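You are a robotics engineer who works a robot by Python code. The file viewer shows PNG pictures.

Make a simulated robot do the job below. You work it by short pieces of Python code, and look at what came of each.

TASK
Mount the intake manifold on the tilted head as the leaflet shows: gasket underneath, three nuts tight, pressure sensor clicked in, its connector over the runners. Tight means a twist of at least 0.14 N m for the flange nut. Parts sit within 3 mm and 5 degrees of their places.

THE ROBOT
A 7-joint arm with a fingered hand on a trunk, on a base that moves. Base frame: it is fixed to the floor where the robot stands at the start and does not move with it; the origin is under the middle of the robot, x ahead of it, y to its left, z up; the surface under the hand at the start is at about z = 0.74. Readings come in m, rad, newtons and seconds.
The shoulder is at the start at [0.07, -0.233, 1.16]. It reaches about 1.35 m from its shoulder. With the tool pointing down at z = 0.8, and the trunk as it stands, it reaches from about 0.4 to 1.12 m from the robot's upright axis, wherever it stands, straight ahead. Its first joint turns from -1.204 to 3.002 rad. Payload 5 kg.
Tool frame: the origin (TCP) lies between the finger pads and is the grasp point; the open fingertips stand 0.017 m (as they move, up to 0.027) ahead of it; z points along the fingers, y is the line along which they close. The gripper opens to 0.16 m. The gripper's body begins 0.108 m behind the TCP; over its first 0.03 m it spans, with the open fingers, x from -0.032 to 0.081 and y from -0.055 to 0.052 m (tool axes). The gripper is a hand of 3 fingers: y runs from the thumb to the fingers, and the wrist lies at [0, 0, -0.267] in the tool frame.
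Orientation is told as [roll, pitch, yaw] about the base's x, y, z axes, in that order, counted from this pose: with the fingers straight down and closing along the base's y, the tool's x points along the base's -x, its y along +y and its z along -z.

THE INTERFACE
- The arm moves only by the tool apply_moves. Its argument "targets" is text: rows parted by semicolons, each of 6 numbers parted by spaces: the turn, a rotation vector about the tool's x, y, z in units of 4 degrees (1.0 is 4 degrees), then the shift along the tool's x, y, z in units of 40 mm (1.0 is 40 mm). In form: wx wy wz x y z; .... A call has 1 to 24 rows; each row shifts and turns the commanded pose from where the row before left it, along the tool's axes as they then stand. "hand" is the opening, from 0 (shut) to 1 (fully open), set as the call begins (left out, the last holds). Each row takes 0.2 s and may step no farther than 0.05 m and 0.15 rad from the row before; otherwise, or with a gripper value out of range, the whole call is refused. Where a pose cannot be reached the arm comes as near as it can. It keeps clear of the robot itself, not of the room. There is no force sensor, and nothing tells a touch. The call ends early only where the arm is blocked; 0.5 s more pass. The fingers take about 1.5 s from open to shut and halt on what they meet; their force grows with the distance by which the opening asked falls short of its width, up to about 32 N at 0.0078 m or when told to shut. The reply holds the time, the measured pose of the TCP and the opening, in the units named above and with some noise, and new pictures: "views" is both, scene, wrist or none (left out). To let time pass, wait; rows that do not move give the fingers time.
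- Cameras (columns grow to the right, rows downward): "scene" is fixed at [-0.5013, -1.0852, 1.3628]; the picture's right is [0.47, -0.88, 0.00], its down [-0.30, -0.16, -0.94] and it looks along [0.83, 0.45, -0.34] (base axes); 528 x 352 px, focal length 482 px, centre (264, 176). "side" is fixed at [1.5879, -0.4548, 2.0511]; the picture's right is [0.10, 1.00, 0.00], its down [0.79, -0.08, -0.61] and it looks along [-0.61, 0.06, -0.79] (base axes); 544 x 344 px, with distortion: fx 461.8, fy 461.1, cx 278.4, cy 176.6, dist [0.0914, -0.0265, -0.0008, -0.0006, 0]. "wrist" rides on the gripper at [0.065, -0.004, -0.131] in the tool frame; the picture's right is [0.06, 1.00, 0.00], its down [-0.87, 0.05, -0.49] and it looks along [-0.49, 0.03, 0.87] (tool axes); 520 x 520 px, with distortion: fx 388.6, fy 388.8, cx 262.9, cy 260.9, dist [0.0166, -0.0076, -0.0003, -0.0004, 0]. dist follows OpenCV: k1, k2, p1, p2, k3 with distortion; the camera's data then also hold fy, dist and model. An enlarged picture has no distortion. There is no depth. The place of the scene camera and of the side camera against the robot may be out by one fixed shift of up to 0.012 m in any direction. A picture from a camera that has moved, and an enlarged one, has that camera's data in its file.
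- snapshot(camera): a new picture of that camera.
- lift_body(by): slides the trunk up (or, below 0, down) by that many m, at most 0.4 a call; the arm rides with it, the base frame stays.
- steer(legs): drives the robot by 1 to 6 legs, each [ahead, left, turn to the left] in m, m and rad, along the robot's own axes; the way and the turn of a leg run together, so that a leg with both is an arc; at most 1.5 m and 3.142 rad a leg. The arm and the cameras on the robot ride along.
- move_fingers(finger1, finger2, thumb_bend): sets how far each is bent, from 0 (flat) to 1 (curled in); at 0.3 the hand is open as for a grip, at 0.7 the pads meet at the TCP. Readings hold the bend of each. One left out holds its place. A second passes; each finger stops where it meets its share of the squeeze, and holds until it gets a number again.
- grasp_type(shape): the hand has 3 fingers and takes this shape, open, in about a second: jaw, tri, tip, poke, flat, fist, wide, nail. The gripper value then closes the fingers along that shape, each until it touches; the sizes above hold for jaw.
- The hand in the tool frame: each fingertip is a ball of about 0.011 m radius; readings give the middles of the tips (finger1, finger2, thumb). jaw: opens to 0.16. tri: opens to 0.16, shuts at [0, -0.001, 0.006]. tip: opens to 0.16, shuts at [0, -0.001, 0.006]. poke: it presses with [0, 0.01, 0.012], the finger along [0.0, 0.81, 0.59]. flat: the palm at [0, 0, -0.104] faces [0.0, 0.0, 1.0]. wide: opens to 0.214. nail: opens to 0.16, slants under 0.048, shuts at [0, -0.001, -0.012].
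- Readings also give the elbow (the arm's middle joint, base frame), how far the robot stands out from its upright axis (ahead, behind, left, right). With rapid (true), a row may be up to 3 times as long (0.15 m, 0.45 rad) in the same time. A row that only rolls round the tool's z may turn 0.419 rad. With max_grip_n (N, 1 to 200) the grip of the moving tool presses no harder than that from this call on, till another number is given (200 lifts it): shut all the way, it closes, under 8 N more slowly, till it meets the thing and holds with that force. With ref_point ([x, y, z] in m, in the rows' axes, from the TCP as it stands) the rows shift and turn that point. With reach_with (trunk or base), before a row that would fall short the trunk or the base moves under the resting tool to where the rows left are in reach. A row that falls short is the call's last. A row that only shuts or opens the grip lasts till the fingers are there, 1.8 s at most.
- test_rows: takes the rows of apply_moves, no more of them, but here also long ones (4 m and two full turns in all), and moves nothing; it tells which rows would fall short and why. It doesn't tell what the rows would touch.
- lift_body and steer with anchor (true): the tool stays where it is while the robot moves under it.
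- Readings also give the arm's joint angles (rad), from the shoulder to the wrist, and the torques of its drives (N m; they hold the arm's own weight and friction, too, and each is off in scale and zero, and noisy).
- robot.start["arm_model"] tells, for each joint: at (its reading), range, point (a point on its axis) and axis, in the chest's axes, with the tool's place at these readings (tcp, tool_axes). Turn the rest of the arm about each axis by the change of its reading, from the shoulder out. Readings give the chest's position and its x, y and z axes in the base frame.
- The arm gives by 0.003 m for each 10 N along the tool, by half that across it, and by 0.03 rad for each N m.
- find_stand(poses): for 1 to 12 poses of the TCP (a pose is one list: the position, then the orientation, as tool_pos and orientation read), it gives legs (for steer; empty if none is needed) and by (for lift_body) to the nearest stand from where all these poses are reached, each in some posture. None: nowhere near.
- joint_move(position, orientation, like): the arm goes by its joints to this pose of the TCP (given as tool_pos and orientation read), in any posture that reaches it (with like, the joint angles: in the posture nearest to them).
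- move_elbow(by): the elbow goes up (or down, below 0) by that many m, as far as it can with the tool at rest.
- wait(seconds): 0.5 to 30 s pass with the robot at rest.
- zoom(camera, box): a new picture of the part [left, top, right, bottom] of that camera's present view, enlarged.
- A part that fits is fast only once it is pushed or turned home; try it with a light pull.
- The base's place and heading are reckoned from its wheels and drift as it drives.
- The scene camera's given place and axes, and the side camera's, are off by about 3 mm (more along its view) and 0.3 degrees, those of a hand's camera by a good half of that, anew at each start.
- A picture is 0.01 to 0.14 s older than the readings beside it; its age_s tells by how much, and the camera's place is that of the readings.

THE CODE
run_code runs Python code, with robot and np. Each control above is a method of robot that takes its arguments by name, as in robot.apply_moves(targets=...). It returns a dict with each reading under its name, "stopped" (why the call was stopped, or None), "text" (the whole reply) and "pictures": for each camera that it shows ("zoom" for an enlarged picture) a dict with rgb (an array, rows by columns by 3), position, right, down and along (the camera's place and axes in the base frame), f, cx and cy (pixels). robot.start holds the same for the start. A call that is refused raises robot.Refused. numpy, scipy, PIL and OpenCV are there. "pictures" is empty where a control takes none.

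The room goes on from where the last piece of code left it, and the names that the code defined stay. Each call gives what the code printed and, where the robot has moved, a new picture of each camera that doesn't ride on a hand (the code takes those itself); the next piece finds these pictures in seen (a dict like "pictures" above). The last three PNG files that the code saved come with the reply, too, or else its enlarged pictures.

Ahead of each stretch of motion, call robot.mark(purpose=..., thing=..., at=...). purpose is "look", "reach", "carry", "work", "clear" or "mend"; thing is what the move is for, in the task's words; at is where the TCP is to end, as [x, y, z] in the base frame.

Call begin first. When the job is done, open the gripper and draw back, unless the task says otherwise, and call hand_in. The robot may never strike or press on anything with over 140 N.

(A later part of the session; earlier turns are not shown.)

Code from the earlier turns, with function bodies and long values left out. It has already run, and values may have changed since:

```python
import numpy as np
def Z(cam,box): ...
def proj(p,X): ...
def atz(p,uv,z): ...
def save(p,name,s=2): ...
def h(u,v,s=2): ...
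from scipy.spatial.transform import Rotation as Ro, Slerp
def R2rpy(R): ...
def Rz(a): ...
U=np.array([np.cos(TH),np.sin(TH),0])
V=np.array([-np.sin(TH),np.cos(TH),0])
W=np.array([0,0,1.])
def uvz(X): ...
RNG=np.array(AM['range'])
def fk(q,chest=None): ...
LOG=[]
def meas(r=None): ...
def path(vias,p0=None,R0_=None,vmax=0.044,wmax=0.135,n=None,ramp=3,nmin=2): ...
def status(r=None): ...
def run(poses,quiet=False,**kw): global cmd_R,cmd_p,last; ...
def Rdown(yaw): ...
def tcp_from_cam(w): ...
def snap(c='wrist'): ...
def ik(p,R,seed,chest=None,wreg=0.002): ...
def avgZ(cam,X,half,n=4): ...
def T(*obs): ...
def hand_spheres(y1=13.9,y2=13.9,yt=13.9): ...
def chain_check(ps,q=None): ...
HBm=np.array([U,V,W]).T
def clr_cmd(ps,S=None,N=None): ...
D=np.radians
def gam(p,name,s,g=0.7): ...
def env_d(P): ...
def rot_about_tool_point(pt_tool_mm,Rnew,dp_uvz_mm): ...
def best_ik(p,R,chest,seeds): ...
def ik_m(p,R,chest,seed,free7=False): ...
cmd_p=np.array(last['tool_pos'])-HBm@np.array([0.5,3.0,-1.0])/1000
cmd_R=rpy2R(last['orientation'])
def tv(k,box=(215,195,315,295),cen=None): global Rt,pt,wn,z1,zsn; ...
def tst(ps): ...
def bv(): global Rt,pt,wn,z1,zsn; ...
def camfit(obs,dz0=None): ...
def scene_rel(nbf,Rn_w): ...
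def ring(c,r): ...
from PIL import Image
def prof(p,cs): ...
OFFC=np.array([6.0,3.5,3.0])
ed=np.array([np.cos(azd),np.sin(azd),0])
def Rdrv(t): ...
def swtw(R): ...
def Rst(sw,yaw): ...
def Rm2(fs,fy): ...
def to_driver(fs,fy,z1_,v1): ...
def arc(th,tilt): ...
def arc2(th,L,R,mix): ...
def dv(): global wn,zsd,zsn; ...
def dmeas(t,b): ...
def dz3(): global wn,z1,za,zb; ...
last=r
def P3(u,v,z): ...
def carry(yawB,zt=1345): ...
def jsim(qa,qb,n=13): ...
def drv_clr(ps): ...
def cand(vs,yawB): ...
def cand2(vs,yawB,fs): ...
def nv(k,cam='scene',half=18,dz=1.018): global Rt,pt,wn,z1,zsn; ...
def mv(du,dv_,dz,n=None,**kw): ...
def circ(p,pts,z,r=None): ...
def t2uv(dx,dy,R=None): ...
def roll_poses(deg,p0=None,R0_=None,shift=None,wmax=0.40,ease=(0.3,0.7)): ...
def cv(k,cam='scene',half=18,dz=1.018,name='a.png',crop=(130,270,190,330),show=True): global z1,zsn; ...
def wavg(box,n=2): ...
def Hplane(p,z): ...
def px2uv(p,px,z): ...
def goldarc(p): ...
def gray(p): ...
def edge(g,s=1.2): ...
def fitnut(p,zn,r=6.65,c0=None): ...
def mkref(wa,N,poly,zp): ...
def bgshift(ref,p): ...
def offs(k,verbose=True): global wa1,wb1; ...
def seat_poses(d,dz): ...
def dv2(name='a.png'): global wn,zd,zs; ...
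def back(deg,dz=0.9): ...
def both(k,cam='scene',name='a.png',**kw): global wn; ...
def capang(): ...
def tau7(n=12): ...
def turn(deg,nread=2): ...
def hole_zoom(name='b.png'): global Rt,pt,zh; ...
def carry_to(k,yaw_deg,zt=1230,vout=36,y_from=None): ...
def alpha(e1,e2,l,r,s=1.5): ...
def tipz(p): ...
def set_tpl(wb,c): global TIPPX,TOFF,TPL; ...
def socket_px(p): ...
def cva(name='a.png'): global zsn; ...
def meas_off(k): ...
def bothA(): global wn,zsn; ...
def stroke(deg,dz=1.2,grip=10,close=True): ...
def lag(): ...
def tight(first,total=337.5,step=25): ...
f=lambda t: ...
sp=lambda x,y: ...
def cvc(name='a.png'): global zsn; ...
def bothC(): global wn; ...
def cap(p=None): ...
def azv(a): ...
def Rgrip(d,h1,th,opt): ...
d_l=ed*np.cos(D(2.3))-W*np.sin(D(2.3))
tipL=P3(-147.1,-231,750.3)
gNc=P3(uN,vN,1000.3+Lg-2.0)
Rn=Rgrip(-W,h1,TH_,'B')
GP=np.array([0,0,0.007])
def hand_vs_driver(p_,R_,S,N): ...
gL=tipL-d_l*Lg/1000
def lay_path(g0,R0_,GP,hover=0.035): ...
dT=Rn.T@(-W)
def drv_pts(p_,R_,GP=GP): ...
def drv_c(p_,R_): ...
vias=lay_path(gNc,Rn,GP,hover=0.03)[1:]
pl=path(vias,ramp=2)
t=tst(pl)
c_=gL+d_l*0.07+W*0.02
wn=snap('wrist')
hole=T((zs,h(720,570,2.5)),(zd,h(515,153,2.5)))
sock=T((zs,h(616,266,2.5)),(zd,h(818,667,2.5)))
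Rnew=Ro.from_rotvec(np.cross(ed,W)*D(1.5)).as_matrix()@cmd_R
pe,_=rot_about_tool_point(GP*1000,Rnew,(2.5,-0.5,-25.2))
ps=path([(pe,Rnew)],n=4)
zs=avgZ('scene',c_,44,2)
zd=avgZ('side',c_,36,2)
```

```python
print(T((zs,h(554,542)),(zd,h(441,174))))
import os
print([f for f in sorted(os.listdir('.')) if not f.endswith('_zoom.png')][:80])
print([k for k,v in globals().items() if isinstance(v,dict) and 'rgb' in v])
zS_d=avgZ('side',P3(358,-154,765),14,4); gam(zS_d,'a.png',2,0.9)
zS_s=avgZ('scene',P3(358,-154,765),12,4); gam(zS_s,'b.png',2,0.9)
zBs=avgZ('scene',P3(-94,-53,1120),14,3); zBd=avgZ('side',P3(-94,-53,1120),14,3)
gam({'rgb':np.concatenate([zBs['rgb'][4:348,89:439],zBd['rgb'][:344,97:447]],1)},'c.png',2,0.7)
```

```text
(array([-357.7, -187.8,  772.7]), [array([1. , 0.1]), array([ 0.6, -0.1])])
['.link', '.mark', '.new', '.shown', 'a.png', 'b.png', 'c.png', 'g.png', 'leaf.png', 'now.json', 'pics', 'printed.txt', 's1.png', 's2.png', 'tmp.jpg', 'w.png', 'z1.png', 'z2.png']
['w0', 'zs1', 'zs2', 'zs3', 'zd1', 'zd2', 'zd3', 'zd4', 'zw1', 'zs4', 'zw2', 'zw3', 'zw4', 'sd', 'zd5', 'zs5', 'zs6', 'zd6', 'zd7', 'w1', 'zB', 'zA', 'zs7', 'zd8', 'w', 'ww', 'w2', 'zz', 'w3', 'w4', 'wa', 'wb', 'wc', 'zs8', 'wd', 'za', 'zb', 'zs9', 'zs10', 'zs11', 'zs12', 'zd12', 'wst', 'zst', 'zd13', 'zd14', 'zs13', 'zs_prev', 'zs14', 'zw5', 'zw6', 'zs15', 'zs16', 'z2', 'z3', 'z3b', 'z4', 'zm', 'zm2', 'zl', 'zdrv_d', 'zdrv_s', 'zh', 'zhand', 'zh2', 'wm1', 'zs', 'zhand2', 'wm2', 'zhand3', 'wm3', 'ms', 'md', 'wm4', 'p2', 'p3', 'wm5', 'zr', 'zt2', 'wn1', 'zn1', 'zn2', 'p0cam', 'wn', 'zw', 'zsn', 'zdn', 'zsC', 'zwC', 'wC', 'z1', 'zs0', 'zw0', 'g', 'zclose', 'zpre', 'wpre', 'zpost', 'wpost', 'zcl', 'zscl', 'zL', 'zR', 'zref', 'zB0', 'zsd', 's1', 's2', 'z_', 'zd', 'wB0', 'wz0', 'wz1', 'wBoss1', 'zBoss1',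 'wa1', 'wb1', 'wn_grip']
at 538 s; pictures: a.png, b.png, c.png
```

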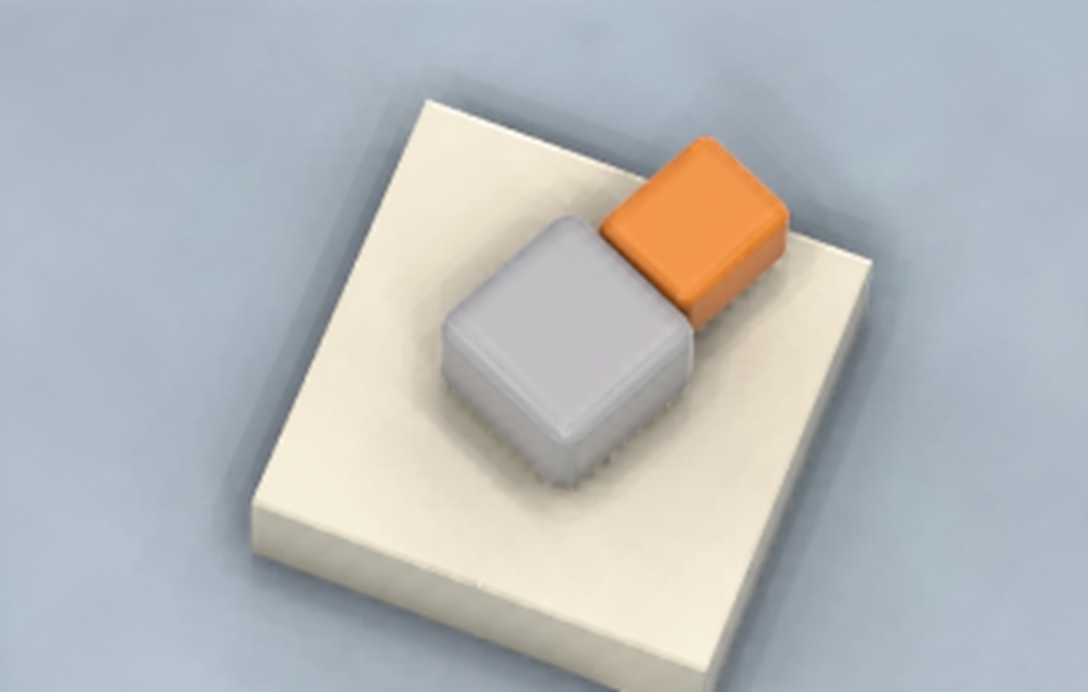

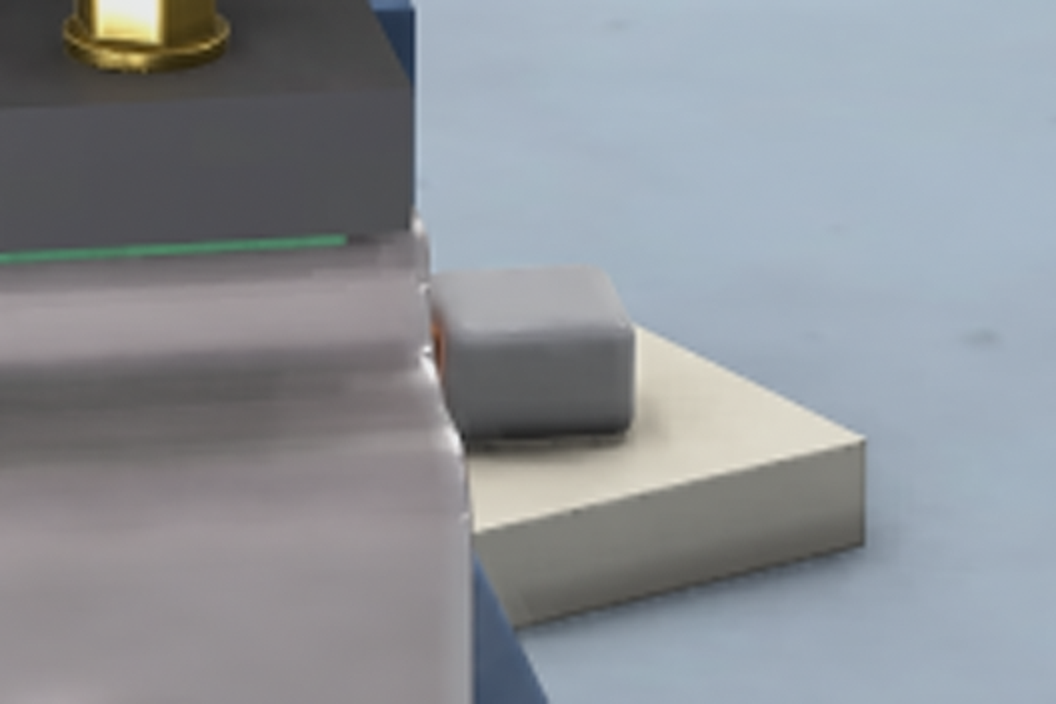

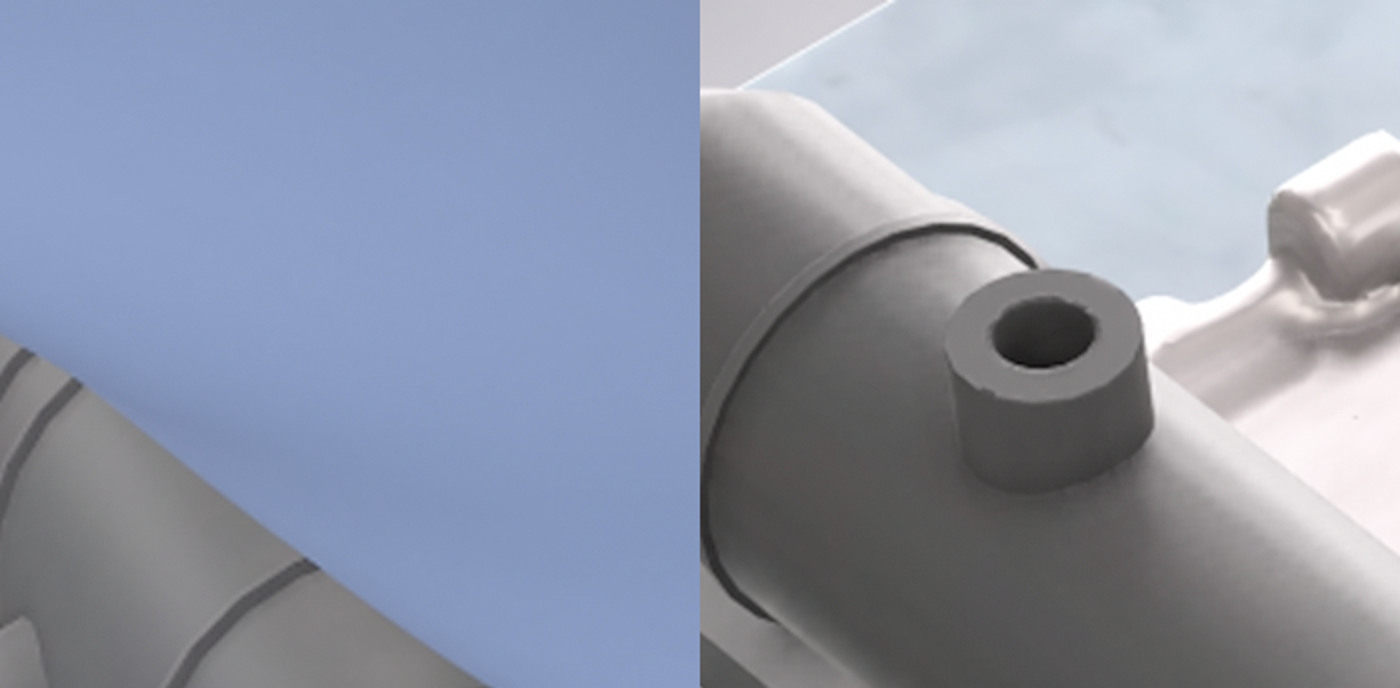

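View leaf.png

```text
The path leaf.png is not an absolute path, it should start with `/`. Maybe you meant /leaf.png?
```

```python
print(os.getcwd())
Image.open('leaf.png').save('a.png')
# block corner (top) seen by both
print('block corner',T((zS_d,h(253,500)),(zS_s,h(865,438))), uvz(atz(zS_s,h(865,546),0.7433))*1000, uvz(atz(zS_d,h(254,552),0.7433))*1000)
print('sensor top corner (-u,-v)',T((zS_d,h(441,326)),(zS_s,h(634,330))))
for z_ in (0.773,0.775):
    g=np.array([uvz(atz(zS_d,h(*c),z_))*1000 for c in [(569,212),(697,322),(566,438),(438,326)]]); o=np.array([uvz(atz(zS_d,h(*c),z_-0.002))*1000 for c in [(708,132),(793,212),(690,312),(598,228)]])
    print(np.round(g,1),np.round(g.mean(0),1),np.round(o,1),np.round(o.mean(0),1))
    e1=(g[1]-g[2]+g[0]-g[3])/2; e2=(g[1]-g[0]+g[2]-g[3])/2; print(np.linalg.norm(e1),np.degrees(np.arctan2(e1[1],e1[0])),np.linalg.norm(e2),np.degrees(np.arctan2(e2[1],e2[0])))
```

```text
/workdir/runs/start0
block corner (array([ 345.4, -193. ,  756.5]), [array([-3.6,  2.4]), array([-3.6, -1. ])]) [ 342.131  -193.4568  743.3   ] [ 346.2724 -192.1954  743.3   ]
sensor top corner (-u,-v) (array([ 349.2, -164.7,  770.9]), [array([-3.5,  2.5]), array([-3.6, -1.1])])
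[[ 349.6 -141.9  773. ]
 [ 371.2 -140.8  773. ]
 [ 371.4 -163.7  773. ]
 [ 349.8 -164.7  773. ]] [ 360.5 -152.8  773. ] [[ 352.8 -120.6  771. ]
 [ 367.9 -120.6  771. ]
 [ 369.  -139.7  771. ]
 [ 353.  -140.   771. ]] [ 360.7 -130.2  771. ]
22.831289368057785 90.50401337402539 21.616370784031158 2.8101058369821432
[[ 350.3 -142.7  775. ]
 [ 371.9 -141.6  775. ]
 [ 372.1 -164.4  775. ]
 [ 350.5 -165.4  775. ]] [ 361.2 -153.5  775. ] [[ 353.5 -121.4  773. ]
 [ 368.6 -121.4  773. ]
 [ 369.6 -140.5  773. ]
 [ 353.7 -140.8  773. ]] [ 361.3 -131.   773. ]
22.7955624462707 90.50401337402539 21.58254499452477 2.810105836982214
at 538 s; pictures: a.png
```

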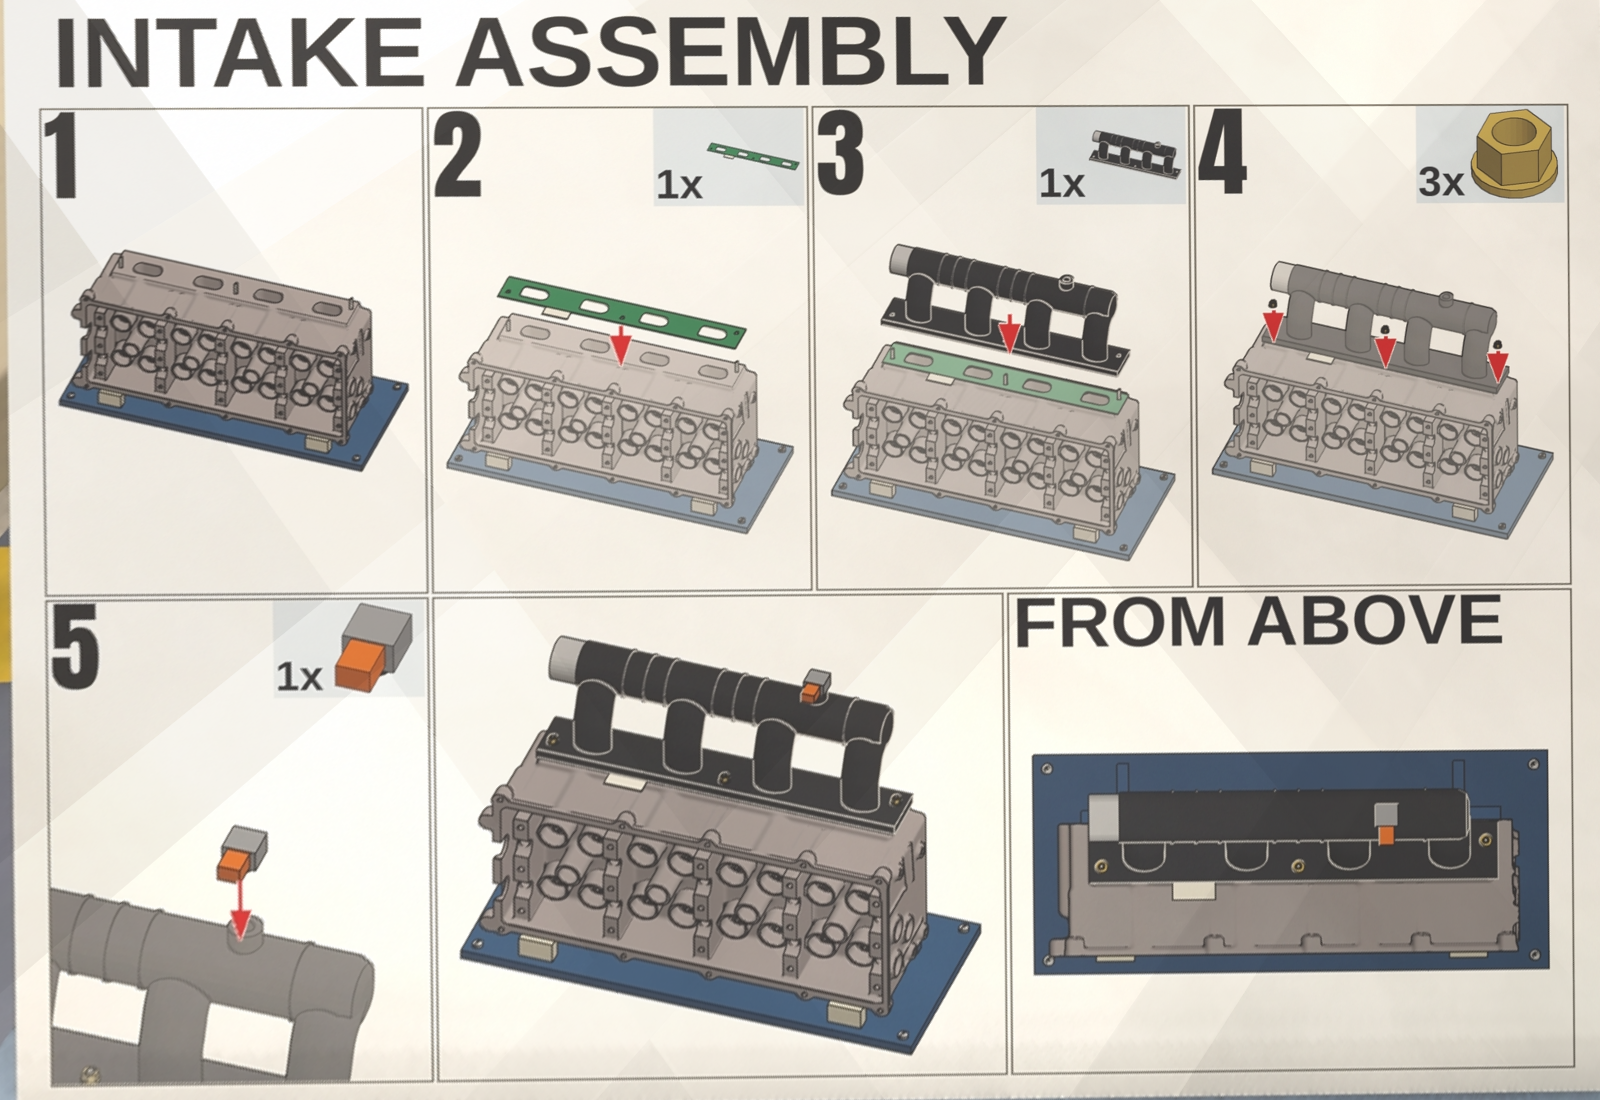

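```python
RS=Rdown(D(-52.8+1.3)); pS=P3(360-7,-153-3,772); RBo=Rdown(D(-52.8)); pBo=P3(-94-6,-53-4,1140); pBh=P3(-100,-57,1185)
def chest2(dx,dy,dyaw,dz):
    b=np.r_[last['robot x, y, heading'][:2],0]; Cp=np.array(last['chest position'])-b
    return {'chest position':b+Rz(dyaw)@Cp+[dx,dy,dz],'chest axes':(Rz(dyaw)@np.array(last['chest axes']).T).T}
sd1=np.array([1.2,0.6,-1.4,0.8,-0.9,0,0.5]); sd1b=np.array([1.6,1.0,-1.9,1.6,-1.2,0.2,0.8])
print(RNG.T)
for dx,dy,dyaw in ((0,0,0),(0,0,-20),(0,0,-35),(0.06,-0.08,0),(0.06,-0.08,-25),(0.1,-0.13,-30)):
    for dz in (0,-0.1,-0.2):
        ch=chest2(dx,dy,D(dyaw),dz)
        a=ik_m(pS,RS,ch,sd1); b=ik_m(pBo,RBo,ch,sd1b); c=ik_m(pBh,RBo,ch,sd1b)
        print(dx,dy,dyaw,dz,'sensor',round(a[0],2),np.round(a[1],1),'boss',round(b[0],2),np.round(b[1],1),round(c[0],2))
```

```text
[[-1.1519 -0.4014 -2.5656  0.0349 -1.4661 -2.0071 -3.002 ]
 [ 2.9671  2.5656  2.5656  2.5133  1.4661  2.0071  3.002 ]]
0 0 0 0 sensor -0.25 [ 1.2  0.3 -2.6  0.2 -0.6  0.8  1.4] boss 0.0 [ 2.1  1.5 -2.2  1.6 -1.5  0.   1. ] -0.11
0 0 0 -0.1 sensor -0.02 [ 1.3  0.3 -2.6  0.2 -0.8  0.9  1.3] boss -0.43 [ 2.5  1.4 -2.6  1.6 -1.5  0.1  1. ] -0.68
0 0 0 -0.2 sensor 0.25 [ 1.5  0.5 -2.3  0.4 -1.1  0.6  1.1] boss -0.96 [ 2.6  1.3 -2.6  1.5 -1.5  0.2  1. ] 0.29
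0 0 -20 0 sensor -0.82 [ 1.2 -0.  -2.6  0.2 -0.6  0.7  1.4] boss 0.21 [ 1.9  0.9 -2.2  1.5 -1.3  0.2  1.1] 0.19
0 0 -20 -0.1 sensor -0.56 [ 1.3 -0.  -2.6  0.2 -0.7  0.8  1.3] boss 0.16 [ 2.1  0.9 -2.3  1.5 -1.3  0.3  1.1] 0.14
0 0 -20 -0.2 sensor -0.39 [ 1.4 -0.  -2.6  0.3 -0.9  0.8  1.3] boss 0.12 [ 2.3  0.8 -2.4  1.5 -1.3  0.5  1.1] 0.1
0 0 -35 0 sensor -1.29 [ 1.2 -0.2 -2.6  0.2 -0.6  0.6  1.3] boss 0.28 [ 1.8  0.6 -2.2  1.3 -1.2  0.3  1.1] 0.27
0 0 -35 -0.1 sensor -1.02 [ 1.3 -0.3 -2.6  0.2 -0.7  0.7  1.3] boss 0.26 [ 2.   0.5 -2.2  1.3 -1.2  0.4  1.1] 0.24
0 0 -35 -0.2 sensor -0.83 [ 1.4 -0.3 -2.6  0.3 -0.8  0.8  1.3] boss 0.23 [ 2.1  0.5 -2.3  1.3 -1.2  0.6  1.1] 0.19
0.06 -0.08 0 0 sensor 0.41 [ 1.2  0.5 -1.9  0.5 -1.1  0.2  1. ] boss 0.4 [-0.2  1.9 -0.3  1.9 -1.1  0.2  1.3] 0.51
0.06 -0.08 0 -0.1 sensor 0.34 [ 1.3  0.6 -1.9  0.8 -1.1  0.2  1.1] boss 0.44 [-0.1  2.1 -0.3  2.  -1.   0.3  1.4] 0.4
0.06 -0.08 0 -0.2 sensor 0.3 [ 1.5  0.7 -2.   1.  -1.2  0.2  1.2] boss 0.34 [ 0.   2.2 -0.3  2.  -1.   0.5  1.3] 0.3
0.06 -0.08 -25 0 sensor -0.43 [ 1.2 -0.1 -2.6  0.2 -0.7  0.7  1.4] boss 0.23 [ 1.9  0.9 -2.2  1.7 -1.2  0.2  1.3] 0.22
0.06 -0.08 -25 -0.1 sensor -0.18 [ 1.3 -0.1 -2.6  0.3 -0.9  0.8  1.3] boss 0.19 [ 2.1  0.9 -2.3  1.8 -1.3  0.3  1.3] 0.18
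0.06 -0.08 -25 -0.2 sensor 0.0 [ 1.4 -0.1 -2.6  0.3 -1.   0.8  1.2] boss 0.16 [ 2.3  0.8 -2.3  1.7 -1.3  0.4  1.3] 0.15
0.1 -0.13 -30 0 sensor -0.26 [ 1.2 -0.3 -2.6  0.2 -0.8  0.7  1.3] boss 0.26 [ 1.9  0.8 -2.2  1.9 -1.2  0.1  1.4] 0.25
0.1 -0.13 -30 -0.1 sensor 0.0 [ 1.3 -0.3 -2.6  0.3 -0.9  0.7  1.3] boss 0.23 [ 2.1  0.8 -2.2  1.9 -1.2  0.3  1.4] 0.22
0.1 -0.13 -30 -0.2 sensor 0.25 [ 1.5 -0.2 -2.2  0.5 -1.2  0.4  1.1] boss 0.2 [ 2.3  0.8 -2.3  1.9 -1.3  0.4  1.4] 0.19
at 538 s; pictures: none, as the robot has not moved
```

```python
out=[]
b0=np.r_[last['robot x, y, heading'][:2],0]
for du in (-0.1,0,0.1):
  for dv_ in (-0.08,-0.14,-0.19):
    for dyaw in (0,-10,-20):
        d=U*du+V*dv_; ch=chest2(d[0],d[1],D(dyaw),0)
        a=ik_m(pS,RS,ch,sd1); c=ik_m(pBh,RBo,ch,np.array([2.0,0.9,-2.2,1.7,-1.3,0.2,1.2]))
        m=min(a[0],c[0]) if c[1][1]<1.45 else -1
        out.append((round(m,2),du,dv_,dyaw,round(a[0],2),np.round(a[1],1),round(c[0],2),np.round(c[1],1)))
for o in sorted(out,key=lambda o:-o[0])[:10]: print(o)
print(uvz(b0))
```

```text
(np.float64(0.15), 0, -0.19, -20, np.float64(0.36), array([ 1.2, -0. , -2.1,  0.4, -1. ,  0.3,  1.1]), np.float64(0.15), array([ 2.1,  1.1, -2.2,  2. , -1.3,  0.1,  1.4]))
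(np.float64(0.07), 0.1, -0.14, -20, np.float64(0.37), array([ 1.2,  0.2, -1.8,  0.5, -1.1,  0.1,  0.9]), np.float64(0.07), array([ 2.1,  1.2, -2.2,  1.9, -1.4,  0.1,  1.2]))
(np.float64(0.04), 0.1, -0.19, -20, np.float64(0.37), array([ 1.2,  0.3, -1.8,  0.8, -1.1, -0. ,  1.1]), np.float64(0.04), array([ 2.1,  1.3, -2.2,  2. , -1.4,  0.1,  1.3]))
(np.float64(0.01), -0.1, -0.19, -10, np.float64(0.01), array([ 1.2,  0. , -2.6,  0.3, -0.8,  0.7,  1.5]), np.float64(0.12), array([ 2.1,  1.2, -2.2,  2. , -1.3,  0.1,  1.6]))
(np.float64(0.0), -0.1, -0.14, 0, np.float64(0.14), array([ 1.2,  0.2, -2.4,  0.3, -0.8,  0.7,  1.4]), np.float64(0.0), array([ 2.3,  1.4, -2.4,  2. , -1.5,  0.1,  1.4]))
(np.float64(0.0), -0.1, -0.19, 0, np.float64(0.39), array([ 1.2,  0.4, -1.8,  0.5, -1.1,  0.1,  1.1]), np.float64(0.0), array([ 2.4,  1.4, -2.5,  2.1, -1.5,  0.1,  1.5]))
(np.float64(0.0), 0, -0.14, -10, np.float64(0.35), array([ 1.2,  0.2, -1.9,  0.4, -1.1,  0.2,  1. ]), np.float64(0.0), array([ 2.1,  1.3, -2.2,  2. , -1.5,  0.1,  1.3]))
(np.float64(0.0), 0, -0.19, -10, np.float64(0.37), array([ 1.2,  0.3, -1.8,  0.7, -1.1,  0. ,  1.1]), np.float64(0.0), array([ 2.2,  1.4, -2.2,  2.1, -1.5,  0.1,  1.4]))
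(np.float64(0.0), 0.1, -0.08, -10, np.float64(0.42), array([ 1.2,  0.4, -1.9,  0.5, -1.1,  0.2,  0.9]), np.float64(0.0), array([ 2.5,  1.4, -2.6,  1.8, -1.5,  0.1,  1.1]))
(np.float64(-0.02), 0.1, -0.08, -20, np.float64(-0.02), array([ 1.2,  0. , -2.6,  0.2, -0.8,  0.8,  1.3]), np.float64(0.1), array([ 2.1,  1.2, -2.2,  1.8, -1.4,  0.1,  1.1]))
[-0.0717  0.9178  0.    ]
at 538 s; pictures: none, as the robot has not moved
```

```python
for du,dv_,dyaw,dz in ((0,-0.19,-20,0),(0.03,-0.19,-24,0),(0.05,-0.19,-28,0),(0.0,-0.17,-20,-0.06),(0.05,-0.19,-30,-0.06),(0.08,-0.18,-30,0)):
    d=U*du+V*dv_; ch=chest2(d[0],d[1],D(dyaw),dz)
    a=ik_m(pS,RS,ch,sd1); c=ik_m(pBh,RBo,ch,np.array([2.0,0.9,-2.2,1.7,-1.3,0.2,1.2]))
    print(du,dv_,dyaw,dz,round(a[0],2),np.round(a[1],2),round(c[0],2),np.round(c[1],2))
yc=R2rpy(cmd_R)[2]; swc,yc=swtw(cmd_R); yS=D(-51.5)
u0,v0,z0=uvz(cmd_p)*1000
vias=[(P3(u0-6,v0,z0+40),cmd_R),(P3(-290,-212,870),Rst(swc*0.6,yc+(yS-yc)*0.25)),(P3(-120,-220,900),Rst(swc*0.2,yc+(yS-yc)*0.65)),(P3(90,-218,900),Rdown(yS))]
ps=path(vias); print(len(ps),tst(ps)); cc=chain_check(ps)
So,No=hand_spheres(41,41,41)
def arm_clr(q,chest=None):
    pts=fk(q,chest)[2]; P=np.array([uvz(pts[3]+(pts[4]-pts[3])*t)*1000+OFFC for t in np.linspace(0,1,12)]); e=env_d(P); k=min(e,key=lambda k:e[k].min()); return k,round(e[k].min()-60)
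for (p_,R_),c,cl in list(zip(ps,cc,clr_cmd(ps,So,No)))[::2]: print(np.round(uvz(p_)*1000),round(cl[0]),cl[1:],arm_clr(c[:7]),np.round(c,2))
```

```text
0 -0.19 -20 0 0.36 [ 1.23 -0.   -2.11  0.4  -1.03  0.32  1.13] 0.15 [ 2.08  1.08 -2.21  2.02 -1.31  0.13  1.45]
0.03 -0.19 -24 0 0.36 [ 1.23 -0.04 -2.09  0.41 -1.04  0.28  1.09] 0.18 [ 2.06  1.03 -2.21  2.   -1.29  0.14  1.41]
0.05 -0.19 -28 0 0.29 [ 1.24 -0.11 -2.22  0.39 -0.99  0.38  1.13] 0.2 [ 2.05  0.97 -2.2   1.98 -1.26  0.15  1.38]
0.0 -0.17 -20 -0.06 0.35 [ 1.3   0.06 -2.    0.49 -1.11  0.24  1.09] 0.13 [ 2.21  1.05 -2.27  1.98 -1.34  0.23  1.41]
0.05 -0.19 -30 -0.06 0.33 [ 1.29 -0.07 -1.98  0.5  -1.14  0.18  1.04] 0.2 [ 2.16  0.9  -2.24  1.97 -1.27  0.25  1.38]
0.08 -0.18 -30 0 0.29 [ 1.23 -0.11 -2.19  0.4  -1.01  0.36  1.09] 0.2 [ 2.04  0.96 -2.2   1.95 -1.26  0.16  1.31]
18 every row is in reach
[-336. -201.  777.] 123 ('head', 'th2') ('plenum', 142) [ 0.63  1.25 -1.41  0.63 -0.7   0.6   2.25  0.  ]
[-336. -202.  826.] 128 ('head', 'th2') ('plenum', 161) [ 0.69  1.34 -1.43  0.76 -0.76  0.54  2.17  0.  ]
[-305. -210.  862.] 120 ('head', 'th2') ('plenum', 153) [ 0.84  1.36 -1.49  0.82 -0.88  0.43  1.91  0.  ]
[-263. -214.  880.] 99 ('plenum', 'cam') ('plenum', 142) [ 0.96  1.33 -1.53  0.84 -0.97  0.35  1.67  0.  ]
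[-203. -218.  893.] 79 ('plenum', 'cam') ('plenum', 134) [ 1.07  1.28 -1.58  0.85 -1.04  0.27  1.45  0.  ]
[-133. -220.  900.] 69 ('plenum', 'cam') ('boss', 130) [ 1.16  1.21 -1.63  0.85 -1.09  0.21  1.26  0.  ]
[ -57. -220.  900.] 63 ('plenum', 'cam') ('boss', 124) [ 1.22  1.1  -1.69  0.81 -1.12  0.2   1.06  0.  ]
[  27. -219.  900.] 60 ('plenum', 'cam') ('plenum', 136) [ 1.28  0.97 -1.76  0.72 -1.14  0.21  0.87  0.  ]
[  83. -218.  900.] 59 ('plenum', 'cam') ('plenum', 133) [ 1.3   0.87 -1.82  0.62 -1.15  0.25  0.75  0.  ]
at 538 s; pictures: scene, side
```

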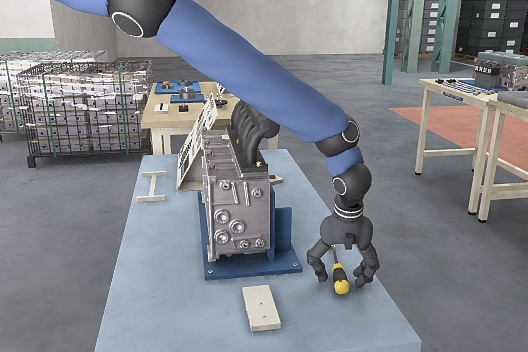

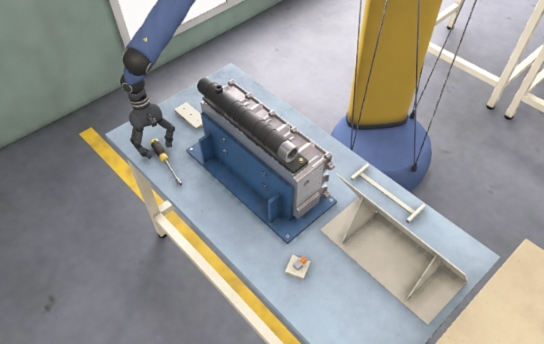

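```python
robot.mark(purpose='reach',thing='pressure sensor',at=[float(x) for x in pS])
run(ps)
d=U*0.06+V*-0.195; dyaw=D(-23); ch=chest2(d[0],d[1],dyaw,0)
a=ik_m(pS,RS,ch,sd1); c=ik_m(pBh,RBo,ch,np.array([2.0,0.9,-2.2,1.7,-1.3,0.2,1.2])); print(a,c)
hd=last['robot x, y, heading'][2]
leg=(Rz(-hd-dyaw/2)@d)[:2]*(dyaw/2)/np.sin(dyaw/2); print(leg)
q=np.array(last['joint angles'])
for t in np.linspace(0,1,6):
    q,e=ik(cmd_p,cmd_R,q,chest=chest2(d[0]*t,d[1]*t,dyaw*t,0)); print(np.round(q,2),round(e,4),arm_clr(q,chest2(d[0]*t,d[1]*t,dyaw*t,0)))
sA=snap('side'); save(sA,'a.png',2)
```

```text
t 542.2 stopped None uvz [ 0.0912 -0.2165  0.8963] rpy [  0.     0.   -51.85] w 0.0593 | err mm [ 1.23  1.52 -3.7 ] deg [ 0.    0.   -0.35]
   q [1.3, 0.876, -1.792, 0.658, -1.157, 0.218, 0.747] elbow [0.4042, -0.3819, 1.4176] trunk [-0.921, 0.019]
   tips [[0.0145, 0.0393, 0.0069], [-0.015, 0.0402, 0.0061], [0.0012, -0.0414, 0.005]] tau [46.83, 11.72, 11.11, -4.21, 0.27, -0.03, 0.15]
(np.float64(0.3472327465557681), array([ 1.1968,  0.1258, -1.7884,  0.6017, -1.1188, -0.0058,  1.007 ])) (np.float64(0.13661727495479647), array([ 2.0816,  1.1256, -2.2062,  2.036 , -1.3295,  0.1128,  1.369 ]))
[ 0.1879 -0.0831]
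[ 1.3   0.85 -1.81  0.61 -1.16  0.24  0.72] 0.0 ('plenum', 133)
[ 1.32  0.85 -1.78  0.8  -1.16  0.15  0.81] 0.0 ('plenum', 140)
[ 1.33  0.82 -1.77  0.93 -1.17  0.08  0.88] 0.0 ('plenum', 145)
[ 1.33  0.78 -1.76  1.05 -1.18  0.02  0.94] 0.0 ('plenum', 149)
[ 1.33  0.73 -1.76  1.14 -1.19 -0.02  0.99] 0.0 ('plenum', 152)
[ 1.34  0.68 -1.75  1.22 -1.2  -0.06  1.04] 0.0 ('plenum', 155)
at 542 s; pictures: scene, side, a.png
```

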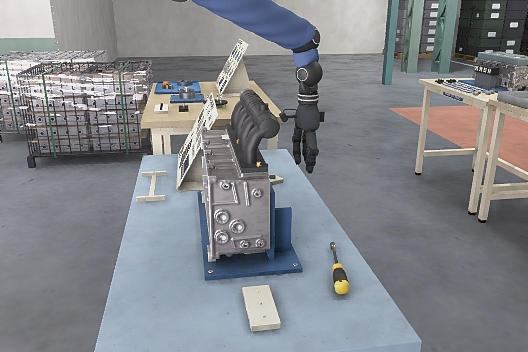

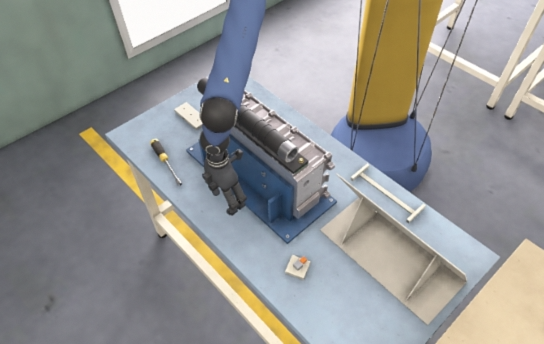

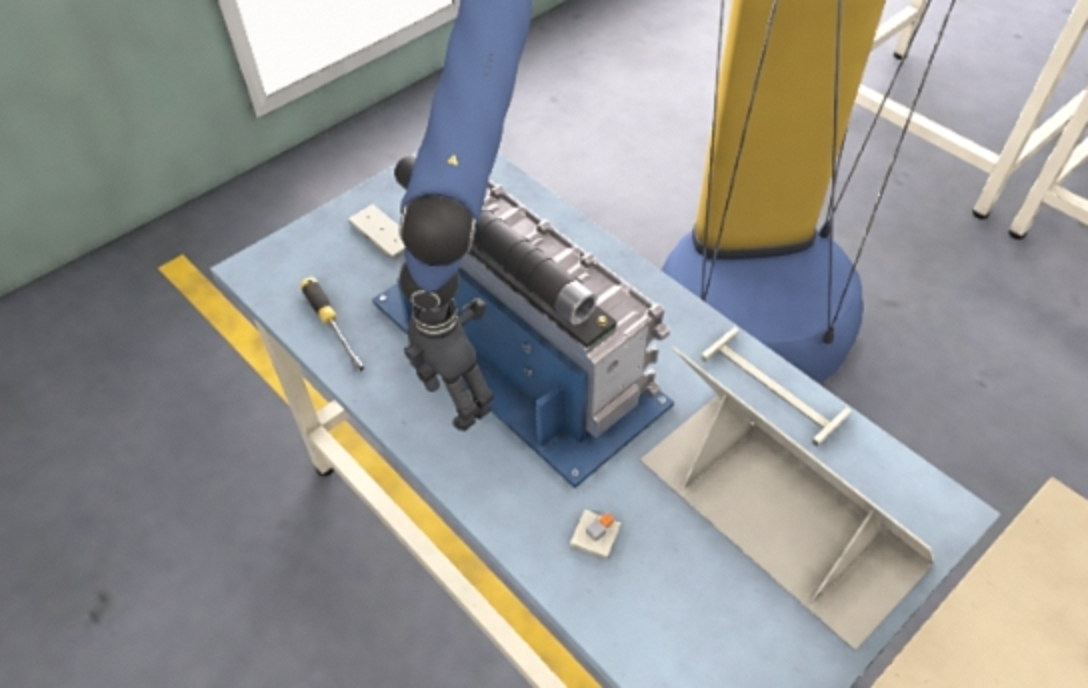

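```python
d=U*0.052+V*-0.192; dyaw=D(-25.5)
leg=(Rz(-hd-dyaw/2)@d)[:2]*(dyaw/2)/np.sin(dyaw/2)
pre=meas(last)
r=robot.steer(legs=[[float(leg[0]),float(leg[1]),float(dyaw)]],anchor=True); last=r; LOG.append({k:v for k,v in r.items() if k!='pictures'})
print(r['text']); status(); print(uvz(np.r_[r['robot x, y, heading'][:2],0]))
```

```text
clock: 547.1
tool_pos: [0.7771, -0.5582, 0.8951]
orientation: [0.001, 0.001, -0.911]
width: 0.0593
shape: jaw
bend: [0.55, 0.55, 0.55]
fingertips: [[0.0145, 0.0393, 0.0069], [-0.015, 0.0402, 0.0061], [0.0012, -0.0414, 0.005]]
joint angles: [1.356, 0.609, -1.784, 1.194, -1.192, -0.047, 1.044]
joint torques: [53.63, 2.92, 15.85, 0.74, 0.31, -0.01, 0.01]
elbow: [0.3753, -0.5779, 1.4213]
trunk travel left (down, up): [-0.922, 0.018]
robot x, y, heading: [0.1311, 0.131, -0.461]
stands out: [0.956, 0.28, 0.28, 0.623]
chest position: [0.1337, 0.1236, 1.5321]
chest axes: [[0.8952, -0.4456, -0.0053], [0.4457, 0.8952, 0.0045], [0.0028, -0.0064, 1.0]]
t 547.1 stopped None uvz [ 0.0852 -0.2271  0.8951] rpy [  0.06   0.06 -52.2 ] w 0.0593 | err mm [-4.81 -9.08 -4.9 ] deg [ 0.08 -0.01 -0.7 ]
   q [1.356, 0.609, -1.784, 1.194, -1.192, -0.047, 1.044] elbow [0.3753, -0.5779, 1.4213] trunk [-0.922, 0.018]
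   tips [[0.0145, 0.0393, 0.0069], [-0.015, 0.0402, 0.0061], [0.0012, -0.0414, 0.005]] tau [53.63, 2.92, 15.85, 0.74, 0.31, -0.01, 0.01]
[-0.0127  0.7125  0.    ]
at 547 s; pictures: scene, side
```

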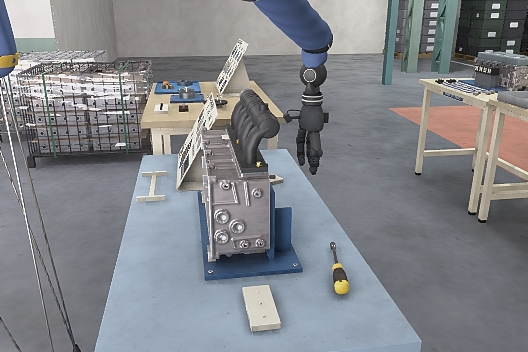

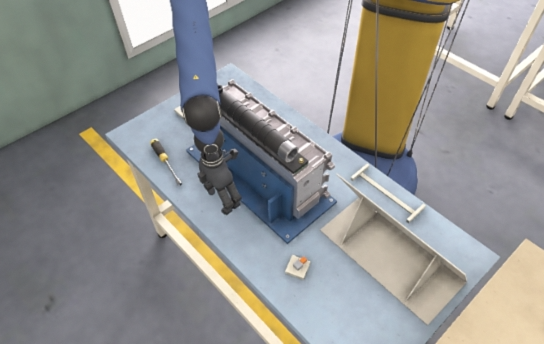

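```python
def resync():
    global cmd_p,cmd_R
    ft=np.array(last['fingertips']).mean(0); K='fingertips at the last pose, as now bent (base frame)'
    g=lambda x,y,z:np.array(robot.test_rows(targets='0 0 0 %g %g %g'%(x/0.04,y/0.04,z/0.04))[K]).mean(0)
    L=0.5; c0=g(0,0,0); M=np.c_[(g(L,0,0)-g(-L,0,0)),(g(0,L,0)-g(0,-L,0)),(g(0,0,L)-g(0,0,-L))]/(2*L)
    u_,s_,vt=np.linalg.svd(M); cmd_R=u_@vt; cmd_p=c0-cmd_R@ft; print(np.round(s_,4),uvz(cmd_p)*1000,np.degrees(R2rpy(cmd_R)))
resync(); status()
c_=cmd_p+HBm@OFFC/1000
zs=avgZ('scene',c_+W*0.02,22,2); gam(zs,'a.png',2,0.8)
zd=avgZ('side',c_+W*0.02,22,2); gam(zd,'b.png',2,0.7)
p_,R_=meas(last)
for f_ in last['fingertips']:
    X=p_+R_@np.array(f_); print(uvz(X)*1000,proj(zs,X+HBm@np.array([7,1,2.7])/1000)*2,proj(zd,X+HBm@np.array([7,1,2.7])/1000)*2)
```

```text
[1.0003 1.0001 0.9997] [  84.9929 -227.8944  895.9984] [  0.0075  -0.0058 -52.2305]
t 547.1 stopped None uvz [ 0.0852 -0.2271  0.8951] rpy [  0.06   0.06 -52.2 ] w 0.0593 | err mm [ 0.19  0.81 -0.9 ] deg [ 0.08 -0.    0.03]
   q [1.356, 0.609, -1.784, 1.194, -1.192, -0.047, 1.044] elbow [0.3753, -0.5779, 1.4213] trunk [-0.922, 0.018]
   tips [[0.0145, 0.0393, 0.0069], [-0.015, 0.0402, 0.0061], [0.0012, -0.0414, 0.005]] tau [53.63, 2.92, 15.85, 0.74, 0.31, -0.01, 0.01]
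[ 124.3384 -212.1633  888.2538] [406.074  430.7617] [741.6671 516.2342]
[ 125.5483 -241.653   889.0252] [552.8763 417.6757] [625.1495 605.7874]
[  43.7811 -226.3145  890.0598] [581.3229 554.1477] [423.7938 300.4826]
at 547 s; pictures: scene, side, a.png, b.png
```

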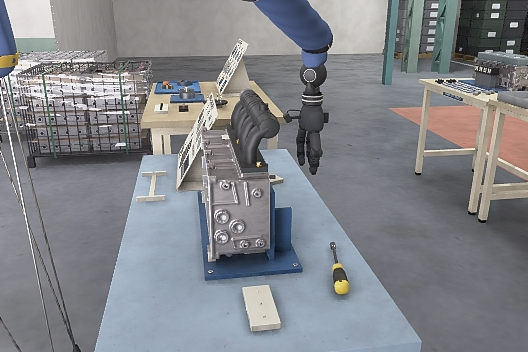

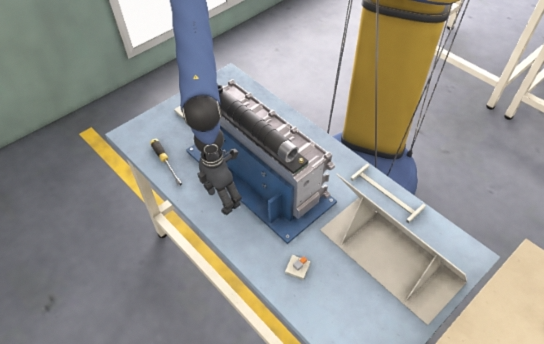

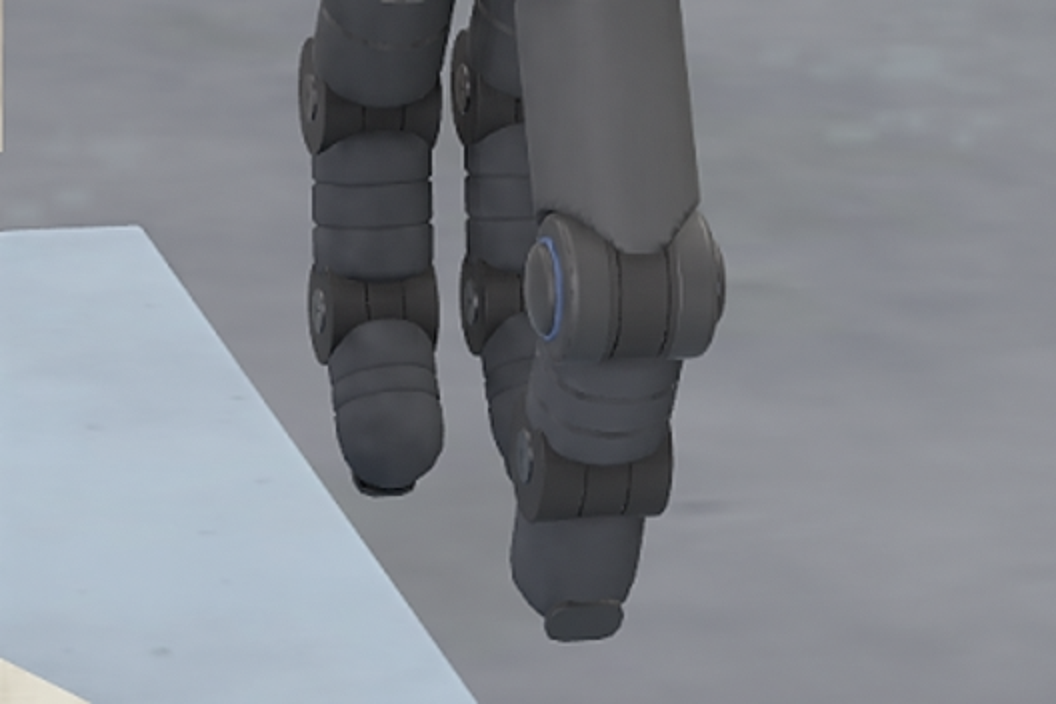

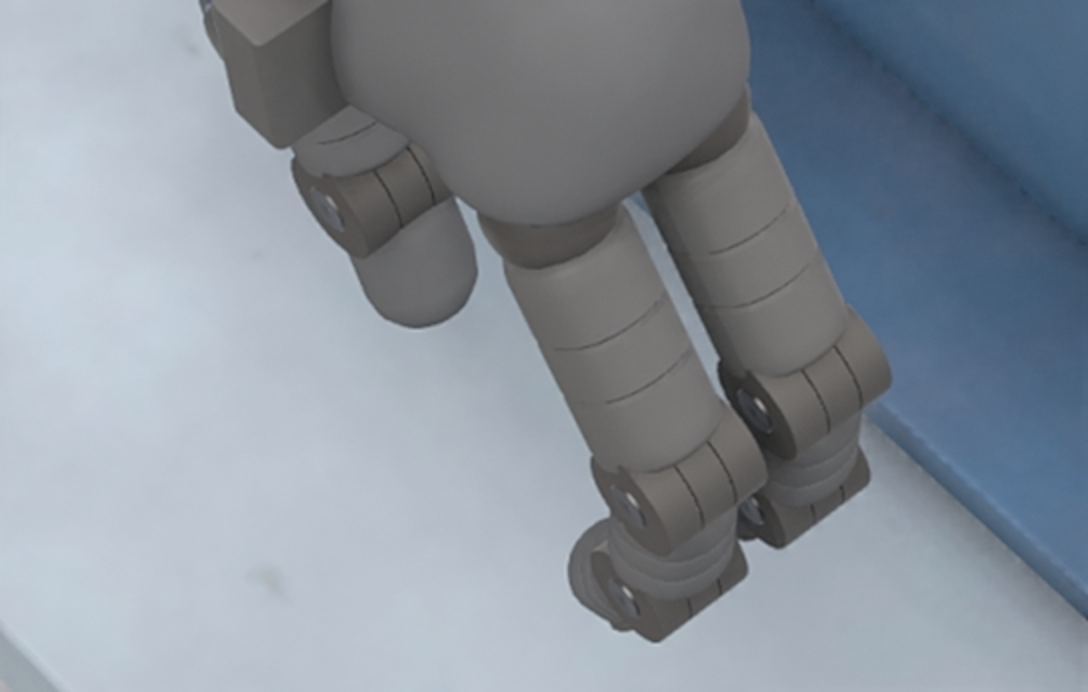

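```python
OFFC=np.array([0.7,4.8,1.8])
pS=P3(360.6-0.7,-153-4.8,773); RS=Rdown(D(-51.3))
vias=[(P3(230,-215,892),RS),(P3(330,-172,858),RS),(P3(359.9,-157.8,815),RS)]
ps=path(vias); t=tst(ps); cc=chain_check(ps); print(len(ps),t,cc[-1],min(c[0] for c in clr_cmd(ps,So,No)),min(arm_clr(c[:7])[1] for c in cc)); assert t.startswith('every')
robot.mark(purpose='reach',thing='pressure sensor',at=[float(x) for x in pS])
run(ps,hand=0.042/0.16)
wn=snap('wrist'); pt,Rt=tcp_from_cam(wn); pt=np.array(pt); gam(wn,'c.png',1.5,0.85)
z1=Z('wrist',[195,115,335,255]); gam(z1,'a.png',2,1.0)
print(uvz(pt)*1000,np.degrees(R2rpy(Rt)))
```

```text
10 every row is in reach [ 1.2543  0.0707 -1.828   0.6358 -1.1525  0.0252  1.0453  0.    ] 60.33654669093255 68
t 550.2 stopped None uvz [ 0.3606 -0.1564  0.8149] rpy [  0.11   0.   -51.17] w 0.0432 | err mm [ 0.74  1.35 -0.1 ] deg [ 0.07 -0.09  0.13]
   q [1.255, 0.096, -1.808, 0.686, -1.155, -0.003, 1.059] elbow [0.5565, -0.3577, 1.3514] trunk [-0.922, 0.018]
   tips [[0.0153, 0.0311, 0.0059], [-0.0152, 0.0323, 0.0063], [-0.0008, -0.0327, 0.004]] tau [58.13, -3.14, 10.49, 0.25, 0.21, -0.03, 0.15]
[ 357.5135 -157.8536  812.9064] [  0.1658   0.182  -51.225 ]
at 550 s; pictures: scene, side, c.png, a.png
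```

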